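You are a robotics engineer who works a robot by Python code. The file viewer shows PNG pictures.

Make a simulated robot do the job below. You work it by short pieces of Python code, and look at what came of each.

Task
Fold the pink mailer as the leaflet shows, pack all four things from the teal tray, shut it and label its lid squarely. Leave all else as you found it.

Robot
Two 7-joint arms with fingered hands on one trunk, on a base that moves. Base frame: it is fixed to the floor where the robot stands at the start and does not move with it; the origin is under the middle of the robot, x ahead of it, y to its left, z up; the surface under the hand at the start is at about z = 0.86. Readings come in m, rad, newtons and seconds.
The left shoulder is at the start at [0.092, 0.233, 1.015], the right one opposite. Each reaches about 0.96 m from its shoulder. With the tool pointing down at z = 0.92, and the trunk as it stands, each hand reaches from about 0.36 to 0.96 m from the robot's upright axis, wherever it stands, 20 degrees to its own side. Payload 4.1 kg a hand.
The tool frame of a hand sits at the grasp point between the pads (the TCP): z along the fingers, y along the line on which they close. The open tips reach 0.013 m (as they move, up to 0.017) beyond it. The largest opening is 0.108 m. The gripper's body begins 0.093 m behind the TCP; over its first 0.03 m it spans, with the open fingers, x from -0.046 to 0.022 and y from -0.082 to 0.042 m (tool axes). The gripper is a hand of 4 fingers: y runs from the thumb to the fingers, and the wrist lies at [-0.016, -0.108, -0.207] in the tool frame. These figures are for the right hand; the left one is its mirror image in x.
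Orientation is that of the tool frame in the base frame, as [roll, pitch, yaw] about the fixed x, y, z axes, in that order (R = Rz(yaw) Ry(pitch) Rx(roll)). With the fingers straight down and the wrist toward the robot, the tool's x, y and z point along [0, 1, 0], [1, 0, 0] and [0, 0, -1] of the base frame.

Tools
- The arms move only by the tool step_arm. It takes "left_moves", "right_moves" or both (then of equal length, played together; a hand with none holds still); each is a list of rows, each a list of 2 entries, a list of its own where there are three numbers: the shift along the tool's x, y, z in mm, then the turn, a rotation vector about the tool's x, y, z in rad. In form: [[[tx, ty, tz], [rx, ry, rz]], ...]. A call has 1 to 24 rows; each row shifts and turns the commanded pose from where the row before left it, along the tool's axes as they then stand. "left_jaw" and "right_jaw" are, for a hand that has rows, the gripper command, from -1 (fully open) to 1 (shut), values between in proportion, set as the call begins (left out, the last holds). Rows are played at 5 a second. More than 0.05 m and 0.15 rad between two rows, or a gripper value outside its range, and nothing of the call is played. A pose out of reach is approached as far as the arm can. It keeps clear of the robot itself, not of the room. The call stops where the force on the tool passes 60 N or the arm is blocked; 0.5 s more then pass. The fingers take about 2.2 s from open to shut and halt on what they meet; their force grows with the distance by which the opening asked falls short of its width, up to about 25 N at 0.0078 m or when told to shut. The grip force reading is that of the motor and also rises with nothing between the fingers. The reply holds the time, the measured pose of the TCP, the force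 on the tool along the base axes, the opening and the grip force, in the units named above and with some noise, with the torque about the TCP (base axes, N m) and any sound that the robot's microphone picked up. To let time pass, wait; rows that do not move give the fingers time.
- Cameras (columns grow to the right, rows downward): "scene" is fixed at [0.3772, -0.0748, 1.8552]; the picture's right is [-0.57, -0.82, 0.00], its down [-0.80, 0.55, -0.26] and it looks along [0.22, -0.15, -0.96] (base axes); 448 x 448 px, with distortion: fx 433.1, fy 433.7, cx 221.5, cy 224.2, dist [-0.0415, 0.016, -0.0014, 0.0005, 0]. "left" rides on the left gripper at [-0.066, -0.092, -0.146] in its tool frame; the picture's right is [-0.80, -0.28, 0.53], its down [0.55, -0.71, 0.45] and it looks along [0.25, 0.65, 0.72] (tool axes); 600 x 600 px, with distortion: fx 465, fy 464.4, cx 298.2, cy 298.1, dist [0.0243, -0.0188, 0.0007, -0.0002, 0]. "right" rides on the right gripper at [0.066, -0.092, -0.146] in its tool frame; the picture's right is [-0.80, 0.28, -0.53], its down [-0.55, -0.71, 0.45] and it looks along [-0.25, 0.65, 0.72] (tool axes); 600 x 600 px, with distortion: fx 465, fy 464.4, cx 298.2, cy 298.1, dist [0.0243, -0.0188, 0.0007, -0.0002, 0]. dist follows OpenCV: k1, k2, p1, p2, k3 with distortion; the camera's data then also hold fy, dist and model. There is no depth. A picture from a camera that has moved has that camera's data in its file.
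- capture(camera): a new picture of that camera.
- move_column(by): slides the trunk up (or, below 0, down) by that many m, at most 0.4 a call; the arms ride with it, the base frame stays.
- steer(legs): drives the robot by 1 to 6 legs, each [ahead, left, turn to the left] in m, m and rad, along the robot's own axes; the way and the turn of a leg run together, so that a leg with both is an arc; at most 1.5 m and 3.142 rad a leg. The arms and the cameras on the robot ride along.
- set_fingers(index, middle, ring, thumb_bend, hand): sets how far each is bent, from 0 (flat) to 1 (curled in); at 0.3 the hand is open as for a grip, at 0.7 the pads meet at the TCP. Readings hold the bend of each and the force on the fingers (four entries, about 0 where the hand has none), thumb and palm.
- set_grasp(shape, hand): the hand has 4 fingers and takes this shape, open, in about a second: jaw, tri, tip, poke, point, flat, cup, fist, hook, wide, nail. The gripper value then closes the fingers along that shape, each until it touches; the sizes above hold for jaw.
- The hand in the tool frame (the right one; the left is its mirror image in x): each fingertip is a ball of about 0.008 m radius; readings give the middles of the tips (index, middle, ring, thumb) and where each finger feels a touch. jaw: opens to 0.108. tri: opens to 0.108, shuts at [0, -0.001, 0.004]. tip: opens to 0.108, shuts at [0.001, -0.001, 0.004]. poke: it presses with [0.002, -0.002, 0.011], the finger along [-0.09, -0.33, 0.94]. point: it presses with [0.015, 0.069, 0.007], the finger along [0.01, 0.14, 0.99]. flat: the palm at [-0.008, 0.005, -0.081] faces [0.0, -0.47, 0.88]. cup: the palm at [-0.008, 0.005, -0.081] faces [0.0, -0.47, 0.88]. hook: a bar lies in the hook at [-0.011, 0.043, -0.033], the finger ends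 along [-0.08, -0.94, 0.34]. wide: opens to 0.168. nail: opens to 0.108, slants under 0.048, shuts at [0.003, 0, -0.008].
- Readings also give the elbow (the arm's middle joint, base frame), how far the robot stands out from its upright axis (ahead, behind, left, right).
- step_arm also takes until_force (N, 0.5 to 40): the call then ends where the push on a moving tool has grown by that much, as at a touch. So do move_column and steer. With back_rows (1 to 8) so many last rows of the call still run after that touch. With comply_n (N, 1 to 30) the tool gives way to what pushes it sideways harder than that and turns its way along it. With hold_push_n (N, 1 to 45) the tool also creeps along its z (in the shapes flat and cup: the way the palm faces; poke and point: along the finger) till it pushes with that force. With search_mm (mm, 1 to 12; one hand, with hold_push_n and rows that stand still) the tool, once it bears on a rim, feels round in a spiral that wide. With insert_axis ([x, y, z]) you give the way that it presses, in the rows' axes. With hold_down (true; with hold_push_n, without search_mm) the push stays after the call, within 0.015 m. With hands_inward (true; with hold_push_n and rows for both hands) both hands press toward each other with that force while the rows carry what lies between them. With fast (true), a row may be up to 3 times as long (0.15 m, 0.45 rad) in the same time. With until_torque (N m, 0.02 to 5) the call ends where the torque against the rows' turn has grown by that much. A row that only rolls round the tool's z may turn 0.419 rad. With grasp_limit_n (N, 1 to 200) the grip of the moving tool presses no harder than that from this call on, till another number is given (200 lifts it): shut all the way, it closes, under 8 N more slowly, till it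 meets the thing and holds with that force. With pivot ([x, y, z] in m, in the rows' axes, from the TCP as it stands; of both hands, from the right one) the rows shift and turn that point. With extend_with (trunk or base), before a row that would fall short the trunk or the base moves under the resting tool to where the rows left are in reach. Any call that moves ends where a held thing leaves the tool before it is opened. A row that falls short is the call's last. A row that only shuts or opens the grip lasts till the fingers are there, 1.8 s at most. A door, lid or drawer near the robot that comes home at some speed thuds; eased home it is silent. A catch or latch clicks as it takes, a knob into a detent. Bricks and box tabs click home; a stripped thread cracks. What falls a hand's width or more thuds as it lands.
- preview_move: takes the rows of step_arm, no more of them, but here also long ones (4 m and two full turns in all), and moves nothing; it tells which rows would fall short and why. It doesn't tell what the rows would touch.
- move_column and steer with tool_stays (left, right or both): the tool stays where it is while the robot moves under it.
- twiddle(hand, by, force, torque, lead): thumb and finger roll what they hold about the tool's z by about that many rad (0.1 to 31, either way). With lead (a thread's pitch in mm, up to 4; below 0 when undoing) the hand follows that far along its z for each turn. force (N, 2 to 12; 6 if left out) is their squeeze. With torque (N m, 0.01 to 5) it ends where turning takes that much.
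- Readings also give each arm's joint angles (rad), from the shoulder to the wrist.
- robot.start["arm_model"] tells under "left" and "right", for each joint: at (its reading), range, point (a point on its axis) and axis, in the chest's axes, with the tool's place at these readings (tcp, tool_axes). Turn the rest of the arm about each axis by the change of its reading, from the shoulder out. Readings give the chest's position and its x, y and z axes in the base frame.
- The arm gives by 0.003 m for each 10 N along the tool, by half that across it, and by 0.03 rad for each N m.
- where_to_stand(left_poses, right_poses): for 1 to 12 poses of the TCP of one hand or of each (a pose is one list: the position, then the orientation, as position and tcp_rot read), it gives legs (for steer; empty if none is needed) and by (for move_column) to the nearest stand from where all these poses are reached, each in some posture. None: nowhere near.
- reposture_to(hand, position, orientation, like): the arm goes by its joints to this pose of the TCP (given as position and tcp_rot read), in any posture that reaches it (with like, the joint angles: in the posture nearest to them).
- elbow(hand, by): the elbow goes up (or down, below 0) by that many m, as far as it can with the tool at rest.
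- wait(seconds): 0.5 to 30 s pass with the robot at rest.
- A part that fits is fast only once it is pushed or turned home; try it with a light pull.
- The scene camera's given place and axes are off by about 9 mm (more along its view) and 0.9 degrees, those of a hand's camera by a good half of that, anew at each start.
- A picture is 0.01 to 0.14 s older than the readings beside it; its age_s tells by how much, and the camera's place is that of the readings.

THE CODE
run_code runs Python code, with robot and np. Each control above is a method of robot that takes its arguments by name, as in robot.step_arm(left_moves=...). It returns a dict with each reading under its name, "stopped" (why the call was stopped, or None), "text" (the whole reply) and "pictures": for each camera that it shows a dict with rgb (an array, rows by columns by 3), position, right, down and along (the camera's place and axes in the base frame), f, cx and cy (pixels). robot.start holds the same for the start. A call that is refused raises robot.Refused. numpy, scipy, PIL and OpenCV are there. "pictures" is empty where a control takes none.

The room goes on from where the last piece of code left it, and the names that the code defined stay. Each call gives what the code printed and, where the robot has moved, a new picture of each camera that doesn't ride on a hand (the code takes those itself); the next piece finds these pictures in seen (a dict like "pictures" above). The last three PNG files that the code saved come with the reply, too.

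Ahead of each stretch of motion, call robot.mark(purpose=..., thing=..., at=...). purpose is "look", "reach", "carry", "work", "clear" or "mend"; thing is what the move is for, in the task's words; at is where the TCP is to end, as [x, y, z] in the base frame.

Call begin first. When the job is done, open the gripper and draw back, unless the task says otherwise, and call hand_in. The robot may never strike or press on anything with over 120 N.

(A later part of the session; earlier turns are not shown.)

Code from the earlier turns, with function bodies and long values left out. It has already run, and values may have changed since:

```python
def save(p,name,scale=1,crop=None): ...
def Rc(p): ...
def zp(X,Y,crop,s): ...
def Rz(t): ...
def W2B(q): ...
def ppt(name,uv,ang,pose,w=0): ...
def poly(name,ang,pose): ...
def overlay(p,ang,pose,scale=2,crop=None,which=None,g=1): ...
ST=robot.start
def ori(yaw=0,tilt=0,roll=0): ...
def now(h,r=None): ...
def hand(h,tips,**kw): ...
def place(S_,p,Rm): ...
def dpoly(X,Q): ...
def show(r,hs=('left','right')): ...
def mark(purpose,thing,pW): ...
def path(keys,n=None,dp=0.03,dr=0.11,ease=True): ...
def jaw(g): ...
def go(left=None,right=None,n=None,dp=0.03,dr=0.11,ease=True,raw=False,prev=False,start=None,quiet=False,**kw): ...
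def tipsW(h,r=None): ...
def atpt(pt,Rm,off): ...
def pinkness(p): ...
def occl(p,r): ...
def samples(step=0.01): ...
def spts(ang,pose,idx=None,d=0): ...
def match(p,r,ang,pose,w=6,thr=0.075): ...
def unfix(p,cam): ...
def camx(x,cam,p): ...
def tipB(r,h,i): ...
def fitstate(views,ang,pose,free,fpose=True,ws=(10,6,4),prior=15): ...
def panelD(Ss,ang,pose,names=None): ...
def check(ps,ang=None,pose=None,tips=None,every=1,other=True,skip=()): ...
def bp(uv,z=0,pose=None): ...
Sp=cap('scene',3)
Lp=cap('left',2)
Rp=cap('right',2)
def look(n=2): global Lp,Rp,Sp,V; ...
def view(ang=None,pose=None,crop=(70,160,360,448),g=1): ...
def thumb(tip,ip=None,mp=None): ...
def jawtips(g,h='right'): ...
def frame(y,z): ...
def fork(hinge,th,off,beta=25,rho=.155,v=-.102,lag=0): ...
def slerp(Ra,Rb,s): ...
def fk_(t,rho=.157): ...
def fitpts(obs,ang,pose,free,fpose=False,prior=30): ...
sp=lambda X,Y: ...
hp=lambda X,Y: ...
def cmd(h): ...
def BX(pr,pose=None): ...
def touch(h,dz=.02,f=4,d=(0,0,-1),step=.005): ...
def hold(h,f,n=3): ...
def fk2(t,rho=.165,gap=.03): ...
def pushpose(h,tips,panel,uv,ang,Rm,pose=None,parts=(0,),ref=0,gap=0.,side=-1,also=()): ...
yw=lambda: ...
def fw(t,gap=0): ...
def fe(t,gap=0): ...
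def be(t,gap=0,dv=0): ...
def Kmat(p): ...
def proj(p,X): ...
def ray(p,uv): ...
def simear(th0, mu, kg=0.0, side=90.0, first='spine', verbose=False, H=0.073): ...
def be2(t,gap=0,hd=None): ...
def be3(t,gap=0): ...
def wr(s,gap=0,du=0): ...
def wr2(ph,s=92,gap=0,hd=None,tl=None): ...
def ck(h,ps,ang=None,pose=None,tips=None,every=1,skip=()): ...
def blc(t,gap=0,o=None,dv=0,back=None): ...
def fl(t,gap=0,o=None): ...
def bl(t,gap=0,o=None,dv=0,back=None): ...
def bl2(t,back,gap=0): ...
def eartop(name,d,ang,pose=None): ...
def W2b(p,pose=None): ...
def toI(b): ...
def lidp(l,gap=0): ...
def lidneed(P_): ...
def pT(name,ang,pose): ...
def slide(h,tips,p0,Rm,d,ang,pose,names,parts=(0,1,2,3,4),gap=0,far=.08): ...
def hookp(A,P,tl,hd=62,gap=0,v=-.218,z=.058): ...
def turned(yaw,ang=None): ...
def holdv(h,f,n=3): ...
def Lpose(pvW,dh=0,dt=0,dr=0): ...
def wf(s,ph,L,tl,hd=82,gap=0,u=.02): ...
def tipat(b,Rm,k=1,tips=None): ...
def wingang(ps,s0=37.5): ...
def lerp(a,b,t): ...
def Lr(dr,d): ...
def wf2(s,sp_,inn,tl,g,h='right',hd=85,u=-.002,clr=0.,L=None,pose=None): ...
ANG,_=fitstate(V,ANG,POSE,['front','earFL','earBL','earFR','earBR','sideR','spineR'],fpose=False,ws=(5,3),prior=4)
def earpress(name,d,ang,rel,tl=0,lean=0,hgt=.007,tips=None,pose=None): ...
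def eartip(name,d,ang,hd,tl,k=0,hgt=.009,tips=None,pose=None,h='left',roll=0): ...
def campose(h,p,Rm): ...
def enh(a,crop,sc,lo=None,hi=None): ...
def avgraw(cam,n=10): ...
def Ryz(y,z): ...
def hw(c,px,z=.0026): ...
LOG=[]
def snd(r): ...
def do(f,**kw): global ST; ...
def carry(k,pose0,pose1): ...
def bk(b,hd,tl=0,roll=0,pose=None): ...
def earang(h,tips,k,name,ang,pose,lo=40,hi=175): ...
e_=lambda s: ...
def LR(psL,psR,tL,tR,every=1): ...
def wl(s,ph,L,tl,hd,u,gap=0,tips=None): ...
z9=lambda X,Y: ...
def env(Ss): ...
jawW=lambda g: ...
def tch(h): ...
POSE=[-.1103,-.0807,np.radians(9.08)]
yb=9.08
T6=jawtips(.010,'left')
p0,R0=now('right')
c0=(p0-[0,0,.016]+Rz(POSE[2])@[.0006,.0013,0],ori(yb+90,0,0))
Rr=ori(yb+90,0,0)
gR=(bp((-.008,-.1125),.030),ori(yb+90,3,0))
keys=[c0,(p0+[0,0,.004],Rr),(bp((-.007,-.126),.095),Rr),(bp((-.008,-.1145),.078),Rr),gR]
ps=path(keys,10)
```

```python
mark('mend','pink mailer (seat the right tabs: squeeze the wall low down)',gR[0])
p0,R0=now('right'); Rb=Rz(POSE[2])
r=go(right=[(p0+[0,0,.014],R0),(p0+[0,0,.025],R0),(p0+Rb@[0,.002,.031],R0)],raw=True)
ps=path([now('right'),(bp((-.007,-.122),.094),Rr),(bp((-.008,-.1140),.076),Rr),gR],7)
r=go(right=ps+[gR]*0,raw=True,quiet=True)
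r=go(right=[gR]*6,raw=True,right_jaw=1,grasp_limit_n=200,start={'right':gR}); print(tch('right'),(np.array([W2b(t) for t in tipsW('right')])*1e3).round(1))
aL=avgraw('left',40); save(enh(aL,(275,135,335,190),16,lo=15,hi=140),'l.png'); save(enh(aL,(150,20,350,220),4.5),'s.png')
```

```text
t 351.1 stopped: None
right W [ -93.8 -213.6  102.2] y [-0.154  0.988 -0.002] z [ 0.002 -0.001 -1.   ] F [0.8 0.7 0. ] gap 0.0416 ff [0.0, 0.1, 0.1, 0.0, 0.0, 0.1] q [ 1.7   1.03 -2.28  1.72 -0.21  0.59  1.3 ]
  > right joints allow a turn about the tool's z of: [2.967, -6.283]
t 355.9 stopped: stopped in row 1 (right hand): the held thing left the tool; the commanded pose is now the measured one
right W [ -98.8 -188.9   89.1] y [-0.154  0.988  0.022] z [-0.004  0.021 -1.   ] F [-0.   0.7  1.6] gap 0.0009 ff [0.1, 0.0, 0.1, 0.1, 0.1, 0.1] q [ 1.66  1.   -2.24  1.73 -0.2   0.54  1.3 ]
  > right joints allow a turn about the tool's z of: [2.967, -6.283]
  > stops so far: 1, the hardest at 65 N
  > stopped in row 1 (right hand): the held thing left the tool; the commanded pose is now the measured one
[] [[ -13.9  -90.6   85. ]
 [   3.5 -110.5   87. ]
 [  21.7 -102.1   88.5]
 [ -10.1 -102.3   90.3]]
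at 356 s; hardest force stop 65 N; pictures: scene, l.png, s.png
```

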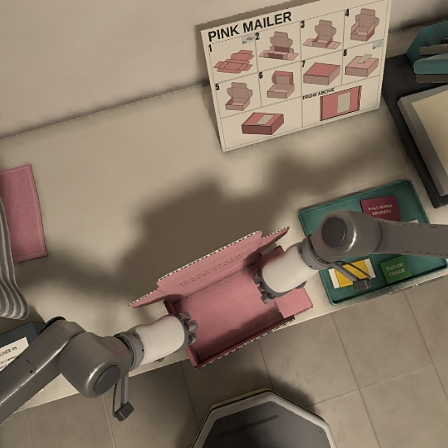

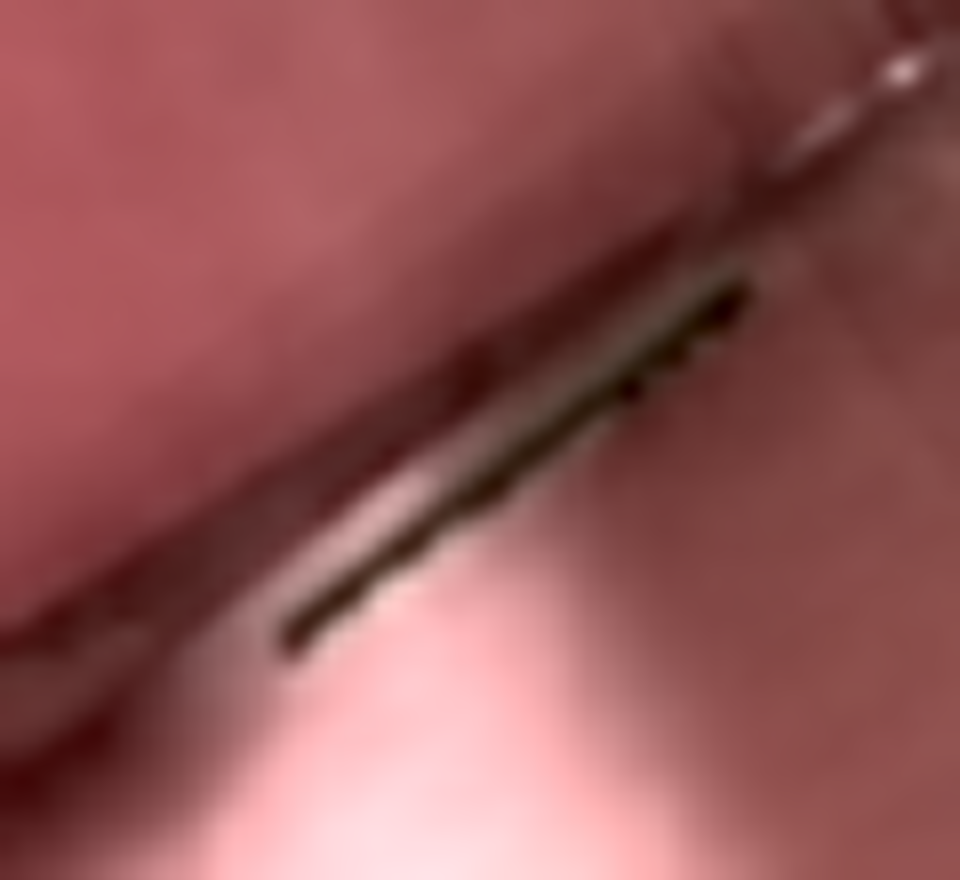

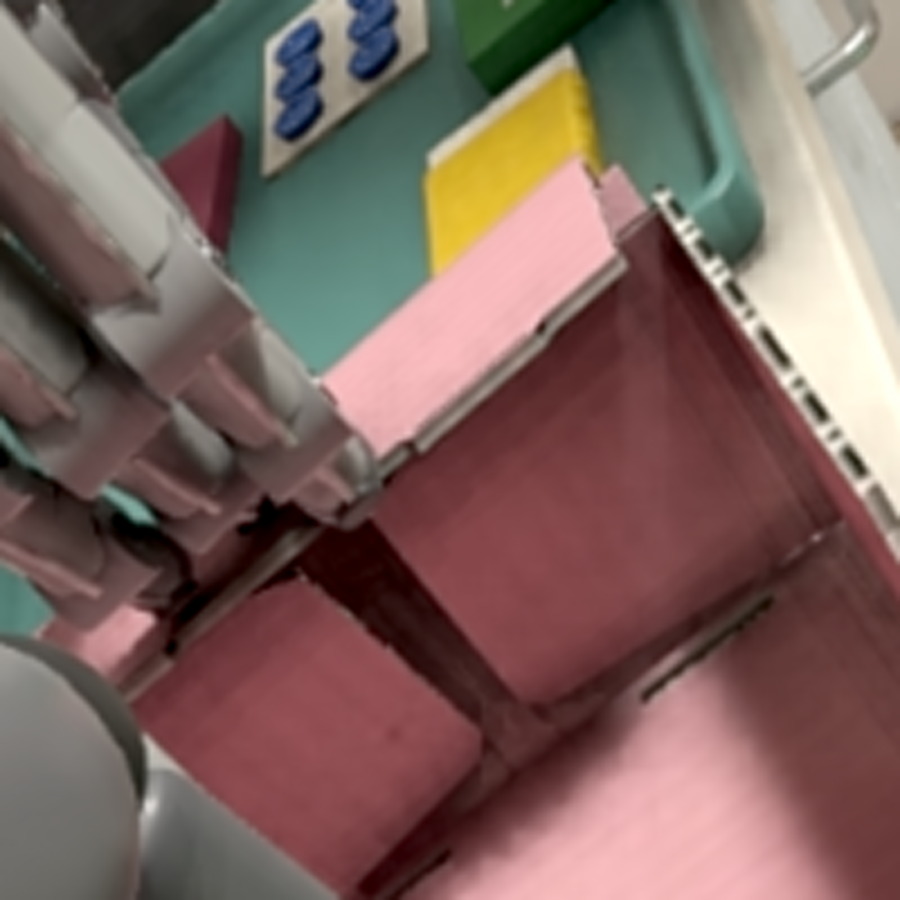

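```python
for t in LOG[-3:]: print([l for l in t.split('\n') if l.startswith(('right_pos','right_force','right_finger','right_touch','right_bend','stop','heard','left_force'))])
show(ST)
look(2); view(dict(ANG,sideR=70,spineR=70,innerR=40,earFR=80,earBR=80),g=.8)
```

```text
['left_force: [-0.9, 0.6, 14.8]', 'right_position: [0.4041, -0.2591, 0.9622]', 'right_force: [1.0, 0.4, 0.0]', 'right_finger_gap: 0.0416', 'right_bend: [0.55, 0.53, 0.55, 0.54]', 'right_finger forces: [0.0, 0.1, 0.1, 0.0, 0.0, 0.1]', 'right_fingertips: [[0.0091, 0.0281, 0.004], [-0.01, 0.0299, 0.0052], [-0.0272, 0.0285, 0.0], [-0.0022, -0.0281, 0.0031]]']
['left_force: [-0.3, -0.4, 2.0]', 'right_position: [0.407, -0.2342, 0.9487]', 'right_force: [0.9, 0.6, 6.2]', 'right_finger_gap: 0.0395', 'right_bend: [0.55, 0.55, 0.55, 0.56]', 'right_finger forces: [0.0, 5.8, 0.1, 0.0, 0.0, 0.0]', 'right_fingertips: [[0.0091, 0.0284, 0.0056], [-0.01, 0.0283, 0.0032], [-0.0272, 0.0285, 0.0], [-0.0022, -0.0281, 0.0031]]', 'right_touch: [-, [-0.0115, 0.026, 0.0128], -, -]', 'stops so far: 1, the hardest at 65 N', 'stopped in row 6 (right hand): the force on the tool passed its limit at 65 N (the readings are from after the stop); the commanded pose is now the measured one']
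['left_force: [1.1, 0.4, 1.1]', 'right_position: [0.4065, -0.234, 0.9491]', 'right_force: [0.2, 0.7, 1.6]', 'right_finger_gap: 0.0009', 'right_bend: [0.63, 0.72, 0.7, 0.72]', 'right_finger forces: [0.1, 0.0, 0.1, 0.1, 0.1, 0.1]', 'right_fingertips: [[0.0082, 0.018, 0.0045], [-0.0092, -0.0018, 0.0021], [-0.0274, 0.0067, 0.0007], [0.0044, 0.0064, -0.0011]]', 'stops so far: 1, the hardest at 65 N', 'stopped in row 1 (right hand): the held thing left the tool; the commanded pose is now the measured one']
t 355.9 stopped: stopped in row 1 (right hand): the held thing left the tool; the commanded pose is now the measured one
left W [-138.2   44.5   89.5] y [ 0.167 -0.986  0.009] z [ 0.016 -0.006 -1.   ] F [0.9 0.7 1.1] gap 0.0224 ff [0.0, 0.0, 0.0, 0.0, 0.1, 0.0] q [ 1.27  1.06 -1.56  1.84 -1.33  0.58  2.54]
right W [ -98.8 -188.9   89.1] y [-0.154  0.988  0.022] z [-0.004  0.021 -1.   ] F [-0.   0.7  1.6] gap 0.0009 ff [0.1, 0.0, 0.1, 0.1, 0.1, 0.1] q [ 1.66  1.   -2.24  1.73 -0.2   0.54  1.3 ]
  > right joints allow a turn about the tool's z of: [2.967, -6.283]
  > stops so far: 1, the hardest at 65 N
  > stopped in row 1 (right hand): the held thing left the tool; the commanded pose is now the measured one
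at 356 s; pictures: l.png, r.png, s.png
```

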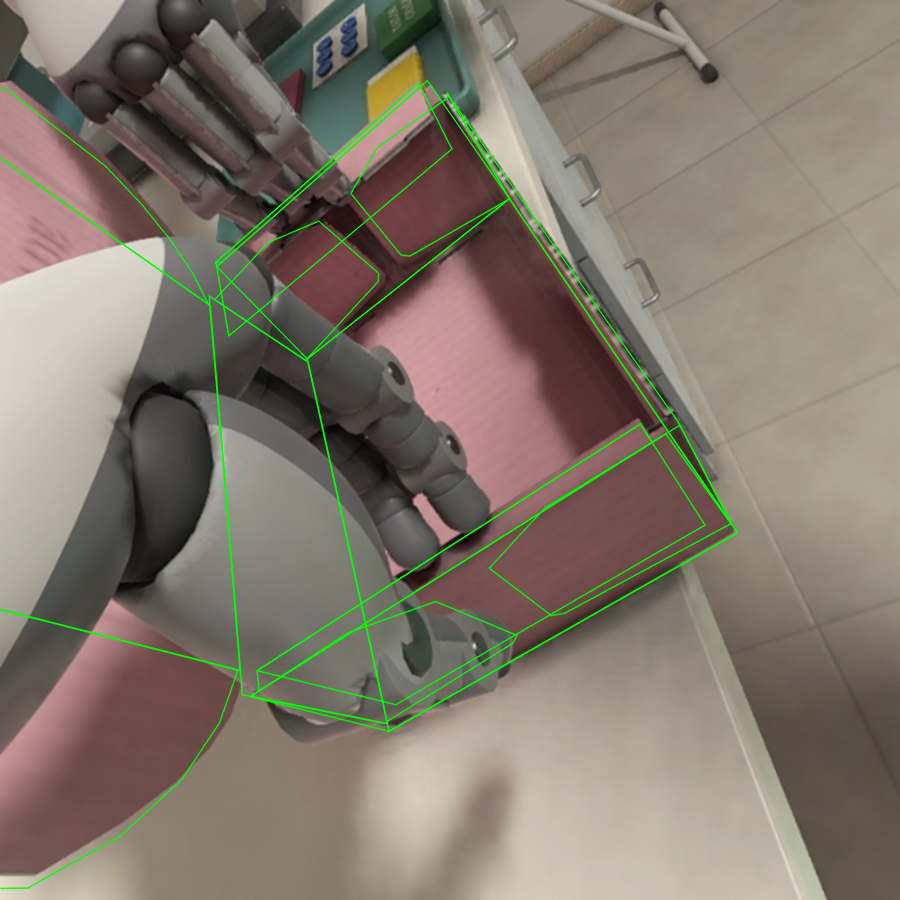

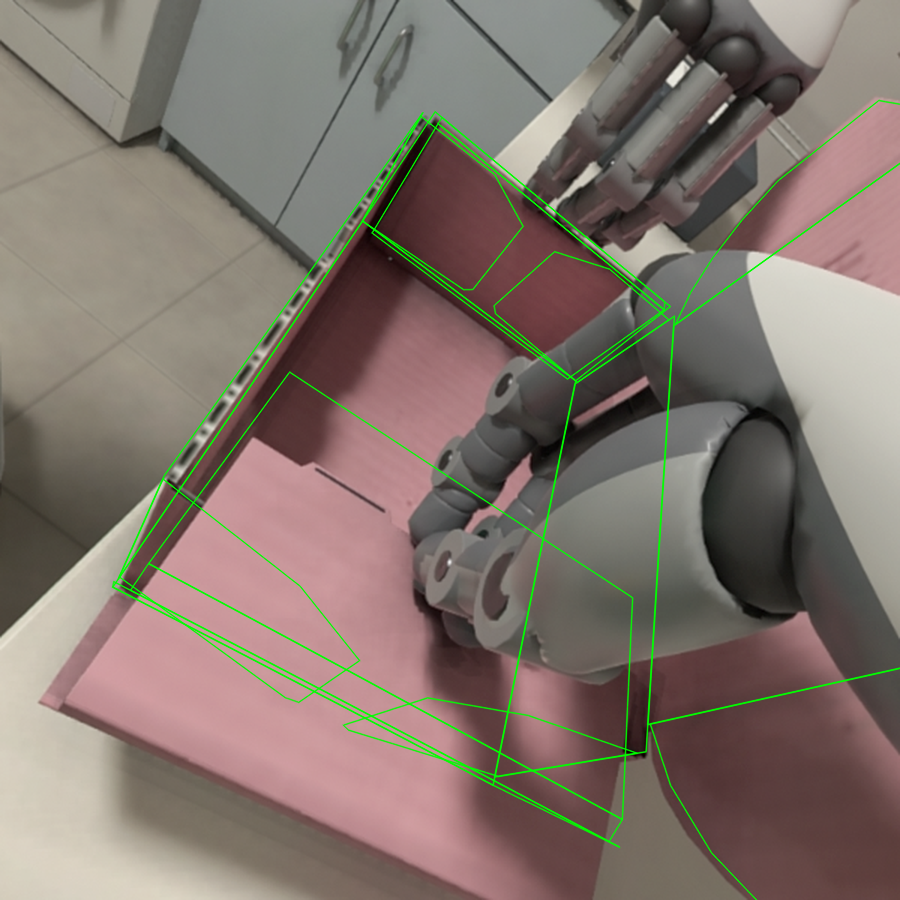

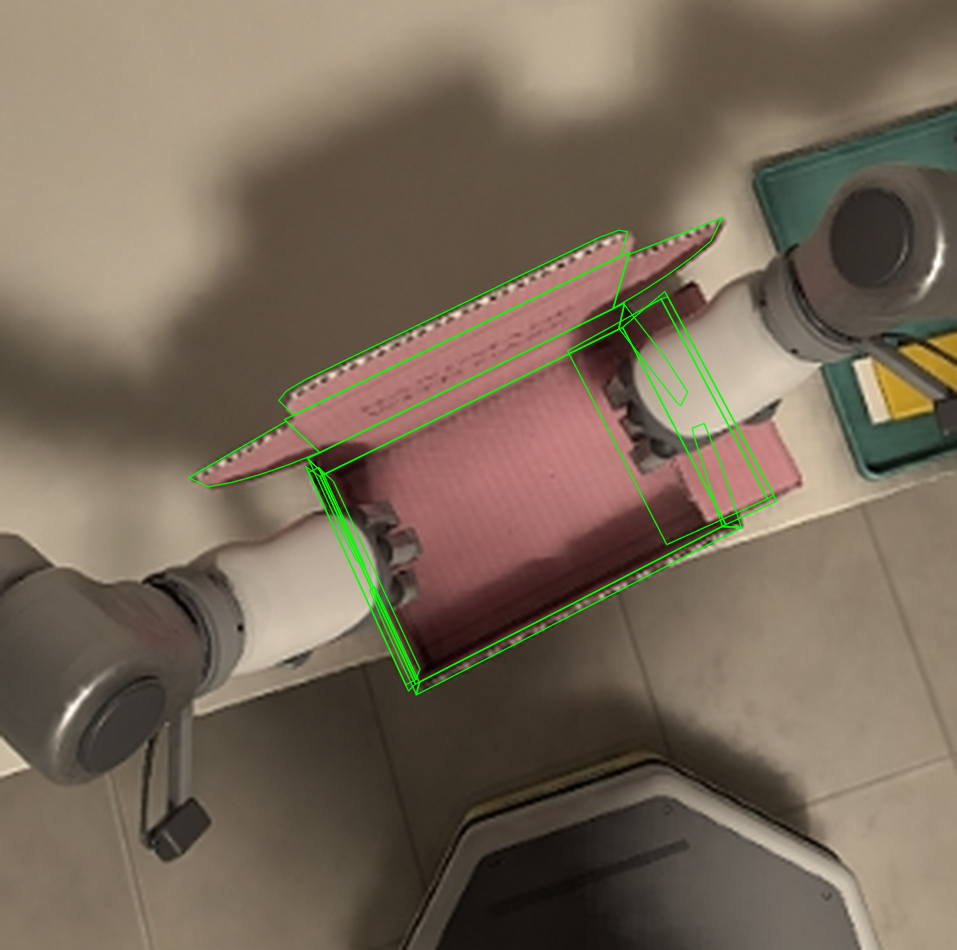

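```python
z45=lambda X,Y: zp(X,Y,(150,20),4.5)
obs=[(Rp,'innerR',(-.0686,-.2675),hp(252,437)),(Rp,'sideR',(-.076,-.19),hp(42,703)),(Rp,'innerR',(-.072,-.197),hp(68,698)),(Rp,'front',(-.1465,-.114),hp(170,481)),(Rp,'front',(-.1465,.114),hp(422,120)),
(Lp,'innerR',(-.0686,-.2675),z45(622,262)),(Lp,'sideR',(-.076,-.19),z45(615,167)),(Lp,'innerR',(-.072,-.197),z45(582,158)),(Lp,'front',(-.1465,-.114),z45(660,192)),(Lp,'earFR',(-.0815,-.183),z45(535,703)),(Lp,'earBR',(.0815,-.183),z45(482,740)),(Lp,'earBR',(.1297,-.183),z45(300,578)),(Lp,'front',(-.1465,.114),hp(672,412)),(Lp,'base',(-.076,.117),hp(733,531)),
(Sp,'innerR',(-.0686,-.2675),sp(707,522)),(Sp,'sideR',(-.076,-.19),sp(803,483)),(Sp,'sideR',(.076,-.19),sp(695,285)),(Sp,'dustL',(.2629,.169),sp(192,479)),(Sp,'dustR',(.2629,-.169),sp(722,219)),(Sp,'front',(-.1465,.114),sp(417,694))]
A1,Pf=fitpts(obs,dict(ANG,sideR=48,spineR=60,innerR=50,earFR=82,earBR=86),POSE,['back','lid','front','earFR','earBR','sideR','spineR','innerR'],fpose=True); view(A1,Pf,g=.8)
print((np.array([W2b(t,Pf) for t in tipsW('right')])*1e3).round(1),[(W2b(ppt(n,q,A1,Pf),Pf)*1e3).round(1) for n,q in (('sideR',(0,-.19)),('innerR',(0,-.197)),('innerR',(0,-.2675)))])
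```

```text
res [-0.2  0.4 -0.9 -0.2 -0.1 -0.9 -0.7  0.1  0.2 -1.3 -0.6  0.1 -0.3  0.1 -0.5 -0.  -0.3  0.  -0.4  0.1 -0.8  0.2  0.2  0.1  0.2  1.6  0.4 -0.3  0.
 -0.2  0.6  0.2 -1.  -2.9 -0.5  0.4  0.6 -0.5  0.  -0.6] pose [-109.6  -81.5] 9.28 {'back': np.float64(89.5), 'lid': np.float64(-1.8), 'front': np.float64(86.9), 'earFR': np.float64(87.2), 'earBR': np.float64(81.2), 'sideR': np.float64(48.6), 'spineR': np.float64(59.6), 'innerR': np.float64(60.0)}
[[ -14.8  -89.6   85. ]
 [   2.5 -109.6   87. ]
 [  20.7 -101.2   88.5]
 [ -11.1 -101.3   90.3]] [array([   0. , -165.3,   56.7]), array([  -0. , -163.1,   63.4]), array([ -0. , -94.1,  77.9])]
at 356 s; pictures: l.png, r.png, s.png
```

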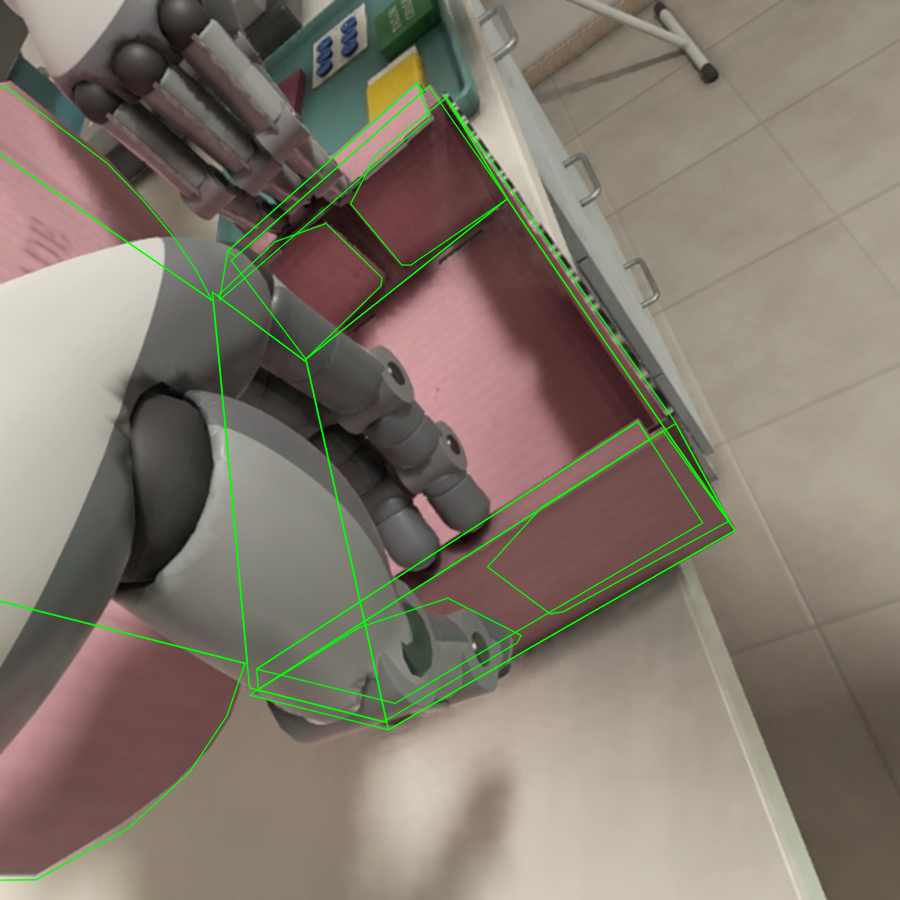

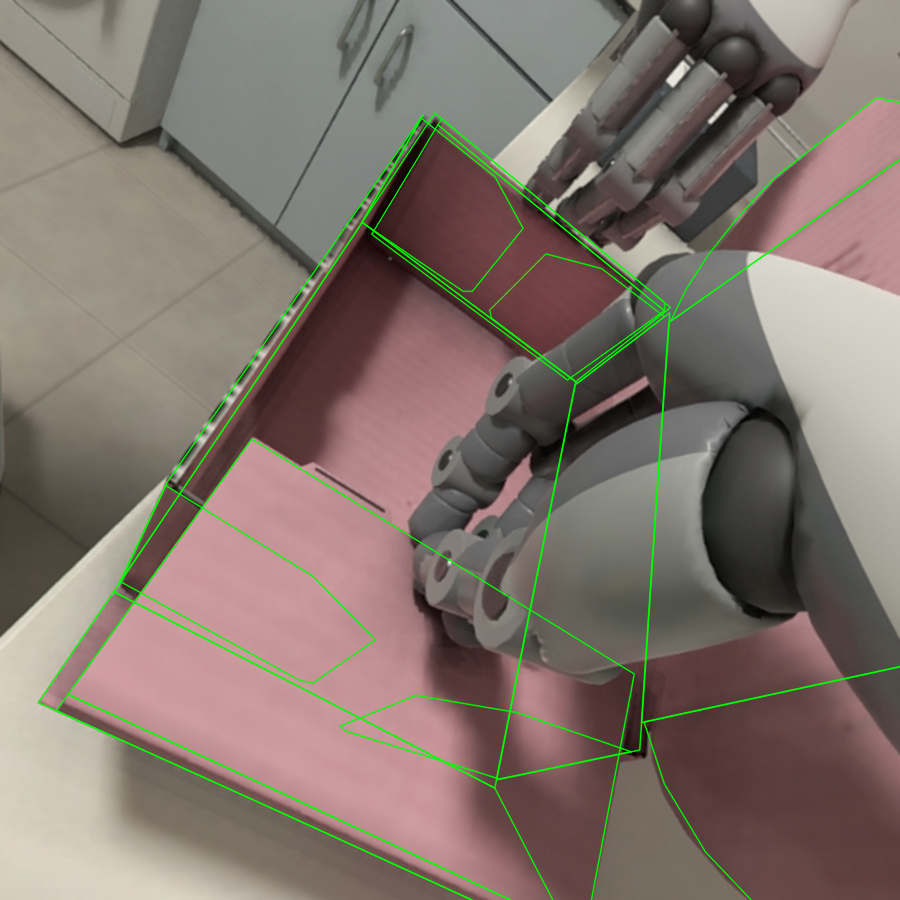

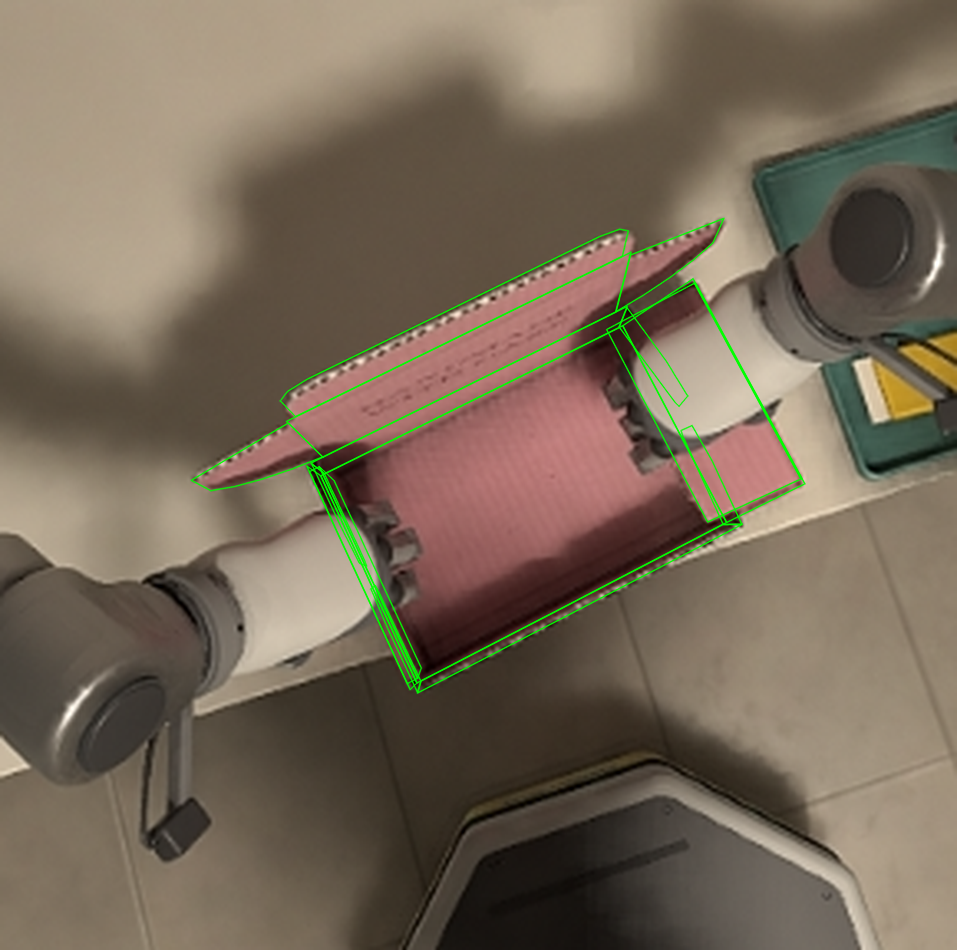

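```python
POSE=list(Pf); yb=np.degrees(POSE[2]); ANG.update({k:A1[k] for k in('back','lid','front','earFR','earBR','sideR','spineR','innerR')}); ANG.update(back=88.5,lid=-.5)
T35=jawtips(.035)
K0=wf2(48.6,60,60,42,.035,hd=86,u=.003,clr=.004); K_=[wf2(*a,.035,hd=87,u=.003) for a in ((60,60,59,34),(72,60,58,24),(82,62,56,15),(88,72,58,7),(88.5,88,60,1))]
print([(round(k[2]*1e3,1),(W2b(k[0][0])*1e3).round(1)) for k in [K0]+K_])
p0,R0=now('right'); kk=K0[0]
ap=path([(p0,R0),(bp((-.006,-.118),.099),ori(yb+89,6,0)),(bp((-.008,-.152),.100),ori(yb+88,26,0)),(kk[0]+Rz(POSE[2])@[0,-.006,.016],ori(yb+86,39,0)),kk],10)
ck('right',ap,ANG,POSE,T35); ck('right',[k[0] for k in K_],[k[1] for k in K_],POSE,T35)
```

```text
[(28.7, array([  -8.5, -157.7,   64.8])), (33.2, array([  -8.2, -139.8,   70.9])), (32.9, array([  -8.3, -125.1,   74. ])), (32.7, array([  -8.3, -112.5,   73.9])), (34.9, array([  -8.3, -104.6,   64.6])), (46.2, array([  -8.3, -103.1,   45.9]))]
0 [ -97 -195   96] e0 m0.39  [idx:innerR 9] [mid:innerR 9] LR 128
1 [ -96 -202   99] e0 m0.46  LR 139
2 [ -95 -210  100] e0 m0.54  LR 151
3 [ -94 -219  100] e0 m0.62  LR 163
4 [ -93 -228  100] e0 m0.69  LR 174
5 [ -93 -234  100] e0 m0.76  LR 183
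6 [ -92 -240   95] e0 m0.81  LR 192
7 [ -92 -244   87] e0 m0.86  [thb:spineR 12] [thb:innerR 12] LR 199
8 [ -92 -244   78] e0 m0.89  [thb:sideR 8] [thb:spineR 8] LR 202
9 [ -93 -239   65] e0 m0.91 table 37 tray 27 [idx:innerR 1] [mid:innerR 2] [rng:innerR 5] [thb:sideR 6] [thb:spineR 7] LR 199
0 [ -95 -221   71] e0 m0.74  [idx:innerR 2] [idx:earFR 10] [mid:innerR 2] [rng:innerR 5] [thb:sideR 3] [thb:spineR 4] LR 176
1 [ -98 -206   74] e0 m0.68  [idx:innerR 2] [mid:innerR 2] [rng:innerR 5] [thb:sideR 3] [thb:spineR 4] LR 156
2 [-100 -194   74] e0 m0.59  [idx:innerR 2] [mid:innerR 2] [rng:innerR 5] [thb:sideR 3] [thb:spineR 5] LR 136
3 [-101 -186   65] e0 m0.50  [idx:innerR 3] [mid:innerR 2] [rng:innerR 4] [thb:sideR 3] [thb:spineR 6] LR 123
4 [-101 -185   46] e0 m0.42 table 34 [idx:innerR 3] [mid:innerR 2] [rng:innerR 3] [thb:sideR 3] [thb:spineR 5] LR 122
at 356 s; pictures: none, as the robot has not moved
```

```python
mark('mend','pink mailer (hold it by the left wall)',now('left')[0]-[0,0,.002])
r=hold('left',14,3); show(r,('left',))
mark('mend','pink mailer (take hold of the sprung right wall)',kk[0])
r=go(right=ap,raw=True,right_jaw=jaw(.035)); print(tch('right'),r['right_fingertips'])
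look(2); view(g=.8)
```

```text
t 357.0 stopped: None
left W [-137.    43.7   86.7] y [ 0.167 -0.986  0.018] z [ 0.022 -0.014 -1.   ] F [-1.4 -1.1 15.6] gap 0.0227 ff [5.9, 9.9, 0.1, 0.1, 0.0, 0.0] q [ 1.26  1.06 -1.55  1.84 -1.32  0.57  2.53]
  > left joints allow a turn about the tool's z of: [6.283, -0.175]
  > stops so far: 1, the hardest at 65 N
t 359.5 stopped: None
right W [ -91.6 -238.9   63.7] y [-0.07   0.736  0.673] z [-0.062  0.67  -0.739] F [-0.6 -0.5  1.7] gap 0.0353 ff [0.0, 0.5, 0.0, 0.1, 0.0, 0.1] q [ 1.07  1.09 -1.82  1.44  0.24  1.09  0.73]
  > right joints allow a turn about the tool's z of: [3.665, -6.283]
  > stops so far: 1, the hardest at 65 N
[None, array([  -1., -133.,   69.]), None, None] [[0.0084, 0.025, 0.004], [-0.009, 0.0239, 0.0037], [-0.0266, 0.0248, -0.0004], [-0.0017, -0.0262, 0.0034]]
at 359 s; pictures: scene, l.png, r.png, s.png
```

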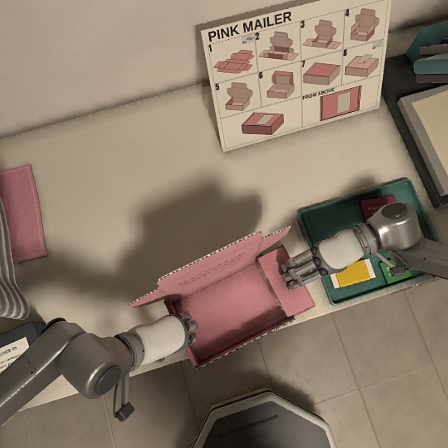

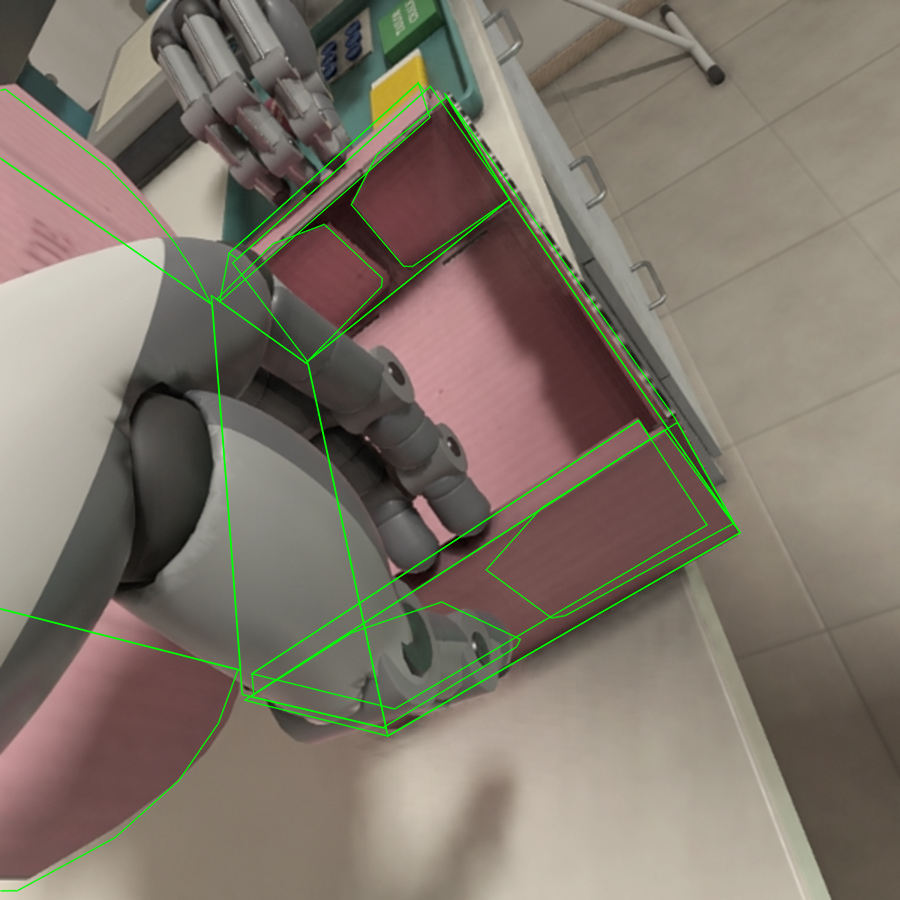

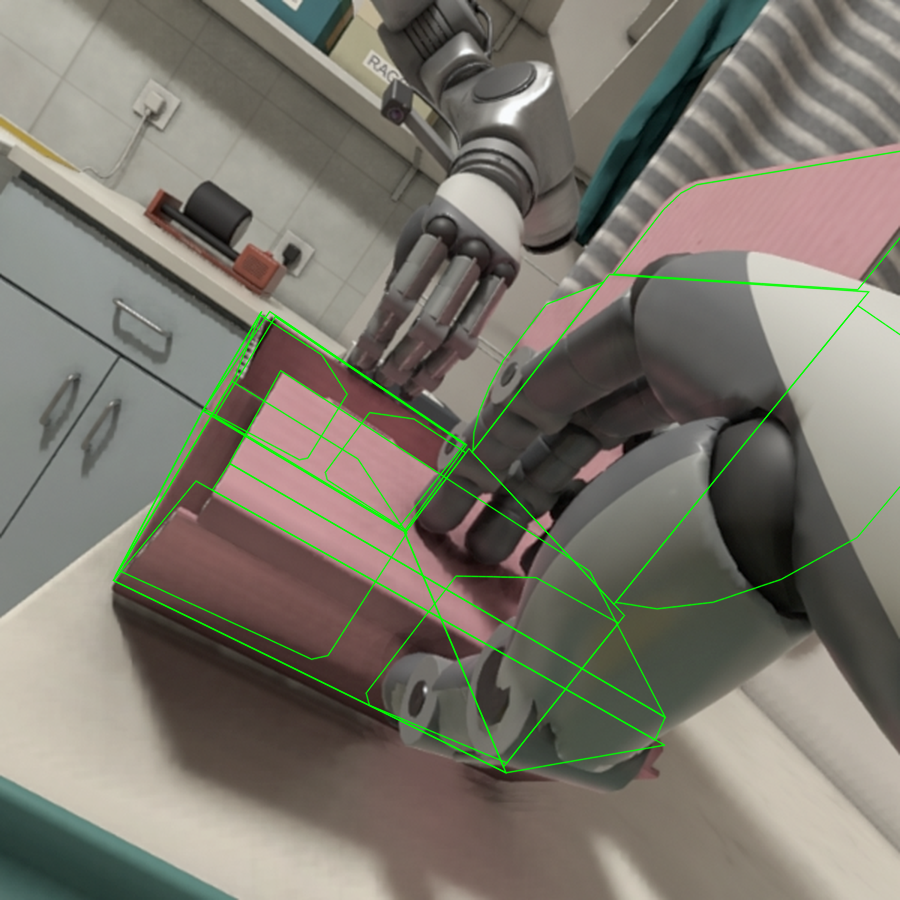

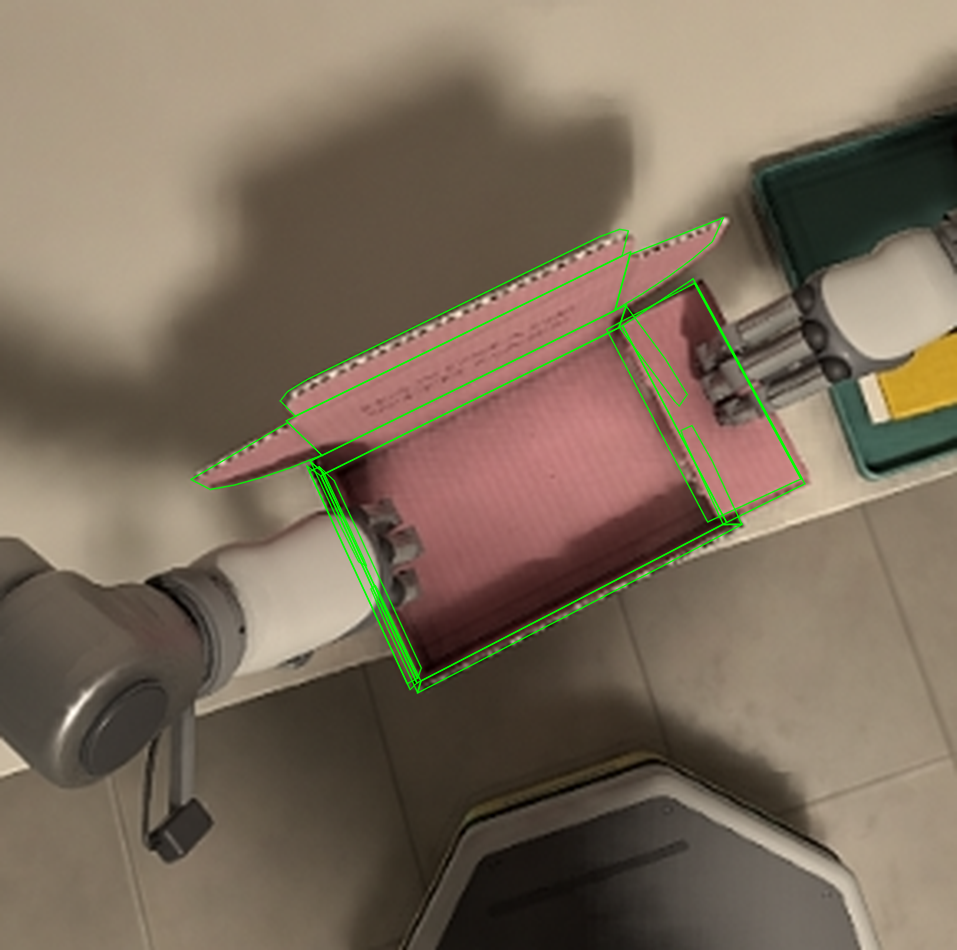

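```python
T35=np.array(ST['right_fingertips'])
K_=[wf2(*a,.035,hd=87,u=.003,clr=-.001) for a in ((53,60,58,47),(63,60,57,39),(73,60,56,28),(82,62,55,17),(88,72,58,7),(88.5,88,60,1))]
for k in K_:
    Tn=np.linalg.inv(pT('sideR',k[1],POSE)); print(round(k[2]*1e3,1),(W2b(k[0][0])*1e3).round(1),'thumb along',((Tn@np.r_[k[0][0]+k[0][1]@T35[3],1])[1:3]*1e3).round(1),'ear',round(min(panelD(np.c_[[ppt('innerR',(u,-.197-l),k[1],POSE) for u in(-.06,-.04,.04,.06) for l in np.arange(0,.07,.002)],np.zeros(140)],ANG,POSE,['earFR','earBR']).values())*1e3,1))
ps=path([now('right')]+[k[0] for k in K_],16); ck('right',ps,None,POSE,T35,every=3)
mark('mend','pink mailer (fold the right wall in again)',ps[-1][0])
r=go(right=ps,raw=True,until_force=12); show(r,('left',)); print(tch('right'))
look(2); view(K_[-1][1],g=.8)
```

```text
33.7 [  -8.  -146.3   66. ] thumb along [-177.8  -10.1] ear 2.4
33.1 [  -8.2 -135.1   70. ] thumb along [-177.   -10.2] ear 1.9
33.2 [  -8.3 -123.1   73.2] thumb along [-178.5  -10.1] ear 3.1
33.4 [  -8.3 -111.6   73.3] thumb along [-179.5  -10.2] ear 5.2
36.3 [  -8.3 -103.5   63.8] thumb along [-172.6  -10.2] ear 6.5
48.1 [  -8.3 -102.1   44.4] thumb along [-155.8  -10.2] ear 5.1
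0 [ -93 -233   65] e0 m0.77 table 36 tray 20 LR 196
3 [ -95 -219   69] e0 m0.81 tray 34 LR 179
6 [ -97 -207   73] e0 m0.78  LR 160
9 [-100 -194   73] e0 m0.70  LR 141
12 [-101 -185   66] e0 m0.60  LR 123
15 [-101 -184   44] e0 m0.53 table 33 LR 121
t 362.8 stopped: stopped in row 14 (right hand): the force on the tool changed by as much as was asked; the commanded pose now lies on the row's line, as far along as the tool got
right W [-100.3 -186.4   76.2] y [-0.105  0.972  0.212] z [-0.02   0.211 -0.977] F [ 0.8 -2.7  4.3] gap 0.0354 ff [4.2, 2.7, 0.0, 0.0, 6.1, 0.0] q [ 1.47  1.07 -2.1   1.72 -0.06  0.57  1.11]
  > right joints allow a turn about the tool's z of: [3.142, -6.283]
  > stops so far: 1, the hardest at 65 N
  > stopped in row 14 (right hand): the force on the tool changed by as much as was asked; the commanded pose now lies on the row's line, as far along as the tool got
t 362.8 stopped: stopped in row 14 (right hand): the force on the tool changed by as much as was asked; the commanded pose now lies on the row's line, as far along as the tool got
left W [-136.7   43.6   86.5] y [ 0.168 -0.986  0.017] z [ 0.025 -0.012 -1.   ] F [-1.7  3.8 14.4] gap 0.0228 ff [0.1, 14.1, 0.1, 0.0, 0.0, 0.1] q [ 1.26  1.06 -1.55  1.84 -1.33  0.57  2.53]
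  > right joints allow a turn about the tool's z of: [3.142, -6.283]
  > stops so far: 1, the hardest at 65 N
  > stopped in row 14 (right hand): the force on the tool changed by as much as was asked; the commanded pose now lies on the row's line, as far along as the tool got
[array([-20., -78.,  69.]), array([  5., -80.,  69.]), None, array([  -6., -124.,   69.])]
at 363 s; pictures: scene, l.png, r.png, s.png
```

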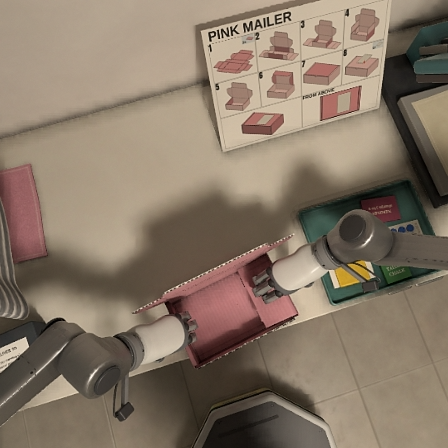

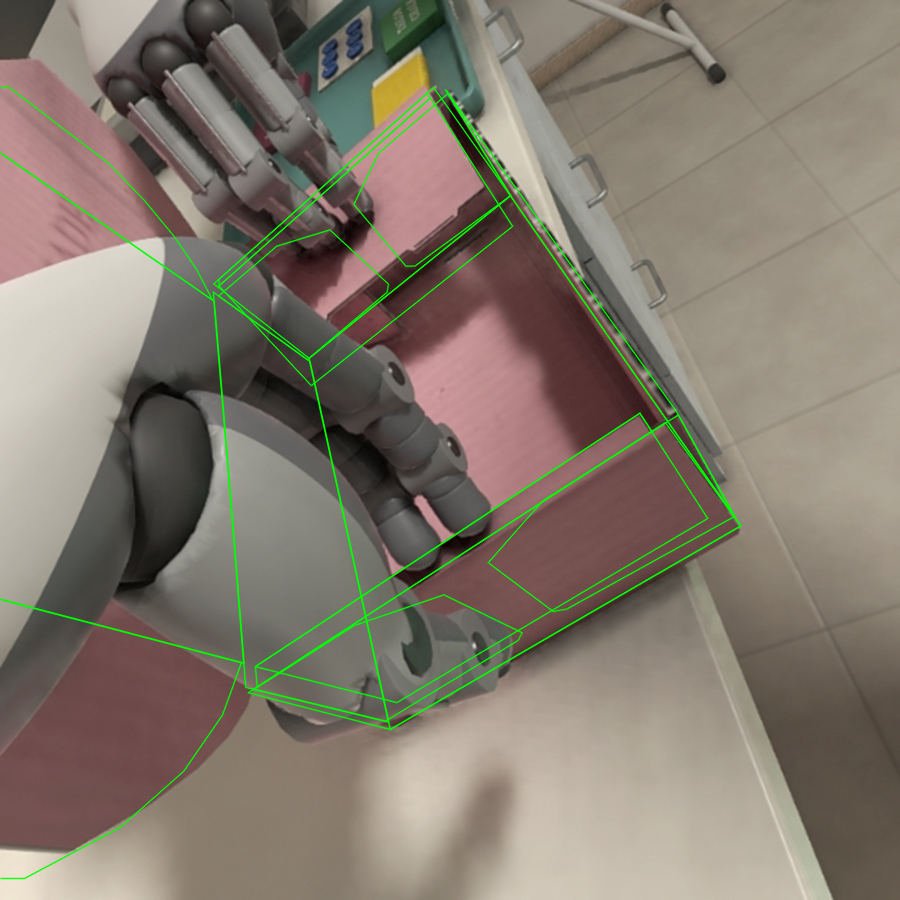

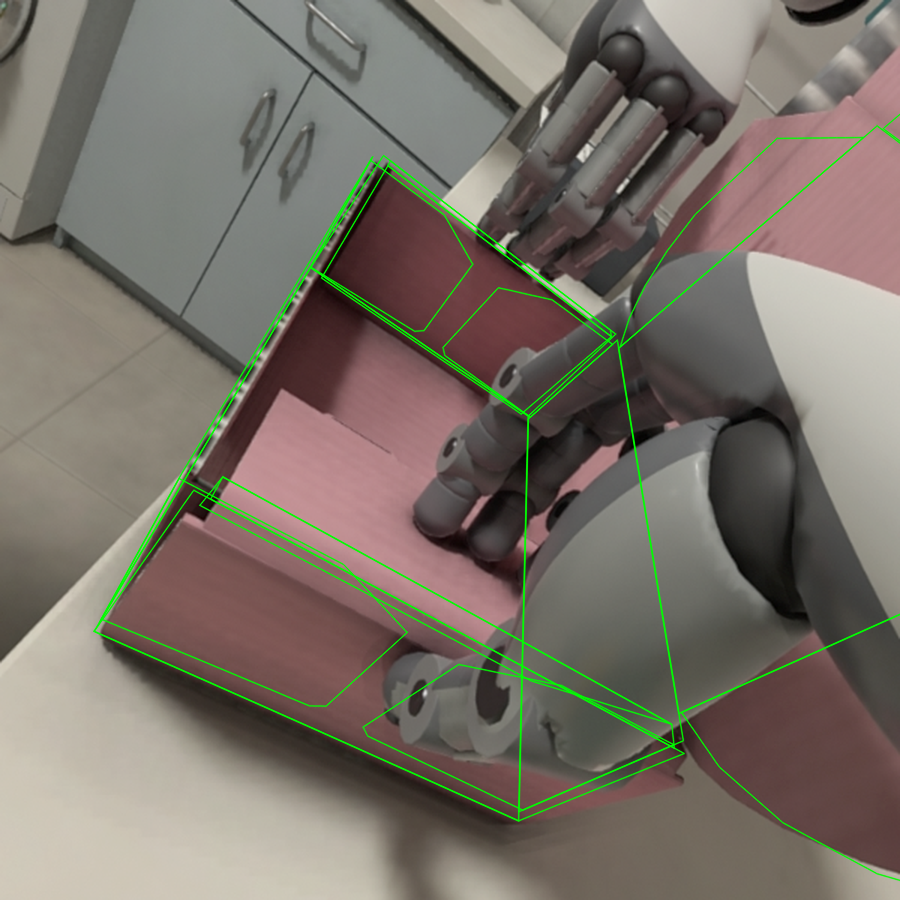

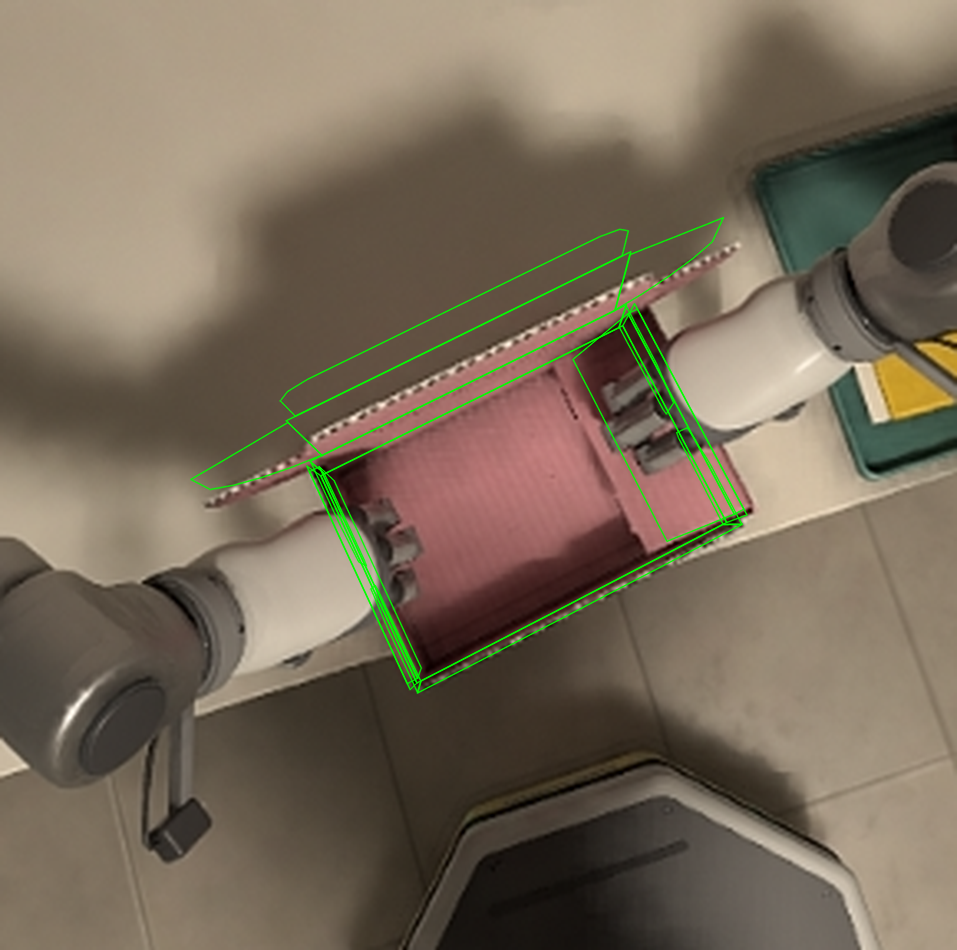

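```python
aL=avgraw('left',24); save(enh(aL,(190,40,370,240),4.8,lo=10,hi=170),'l.png'); aR=avgraw('right',12); save(enh(aR,(50,240,250,440),4.5),'r.png')
obs=[(Rp,'innerR',(-.0686,-.2675),hp(280,389)),(Rp,'sideR',(-.076,-.19),hp(184,516)),(Rp,'front',(-.1465,-.114),hp(193,474)),(Rp,'base',(-.076,-.117),hp(102,638)),(Rp,'dustL',(.2629,.169),hp(750,121)),
(Sp,'innerR',(-.0686,-.2675),sp(649,552)),(Sp,'sideR',(-.076,-.19),sp(752,511)),(Sp,'dustL',(.2629,.169),sp(207,505)),(Sp,'dustR',(.2629,-.169),sp(738,243)),(Sp,'front',(-.1465,.114),sp(417,690)),(Sp,'back',(.148,.114),sp(315,470)),(Rp,'back',(.148,.114),hp(606,334))]
A1,Pf=fitpts(obs,dict(ANG,sideR=81,spineR=62,innerR=52,back=92,lid=4),POSE,['back','lid','front','sideR','spineR','innerR'],fpose=True)
print([(W2b(ppt(n,q,A1,Pf),Pf)*1e3).round(1) for n,q in (('sideR',(0,-.19)),('innerR',(0,-.197)),('innerR',(0,-.2675)))])
for e in (80,90,100,110): print(e,((proj(Lp,W2B([ppt('earFR',(-.0815,-.183),dict(A1,earFR=e),Pf),ppt('earBR',(.0815,-.183),dict(A1,earBR=e),Pf)]))-[190,40])*4.8).round().tolist())
save(overlay(Sp,A1,Pf,3.3,(70,160,360,448)),'s.png')
```

```text
res [-0.   0.1  0.2 -0.4 -1.1  1.  -1.3 -0.9  0.9 -0.9 -1.2 -0.7  1.1 -1.2 -1.4  0.5  0.1 -0.1 -0.3 -0.5  0.1  0.1  0.3 -0.1] pose [-108.3  -81.9] 9.22 {'back': np.float64(95.1), 'lid': np.float64(-2.0), 'front': np.float64(87.5), 'sideR': np.float64(83.8), 'spineR': np.float64(47.6), 'innerR': np.float64(66.4)}
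[array([  -0. , -124.9,   74.6]), array([  -0. , -120.3,   79.8]), array([ -0. , -53.1,  58.3])]
80 [[371.0, 623.0], [334.0, 709.0]]
90 [[381.0, 662.0], [352.0, 742.0]]
100 [[402.0, 695.0], [362.0, 782.0]]
110 [[432.0, 722.0], [362.0, 830.0]]
at 363 s; pictures: l.png, r.png, s.png
```

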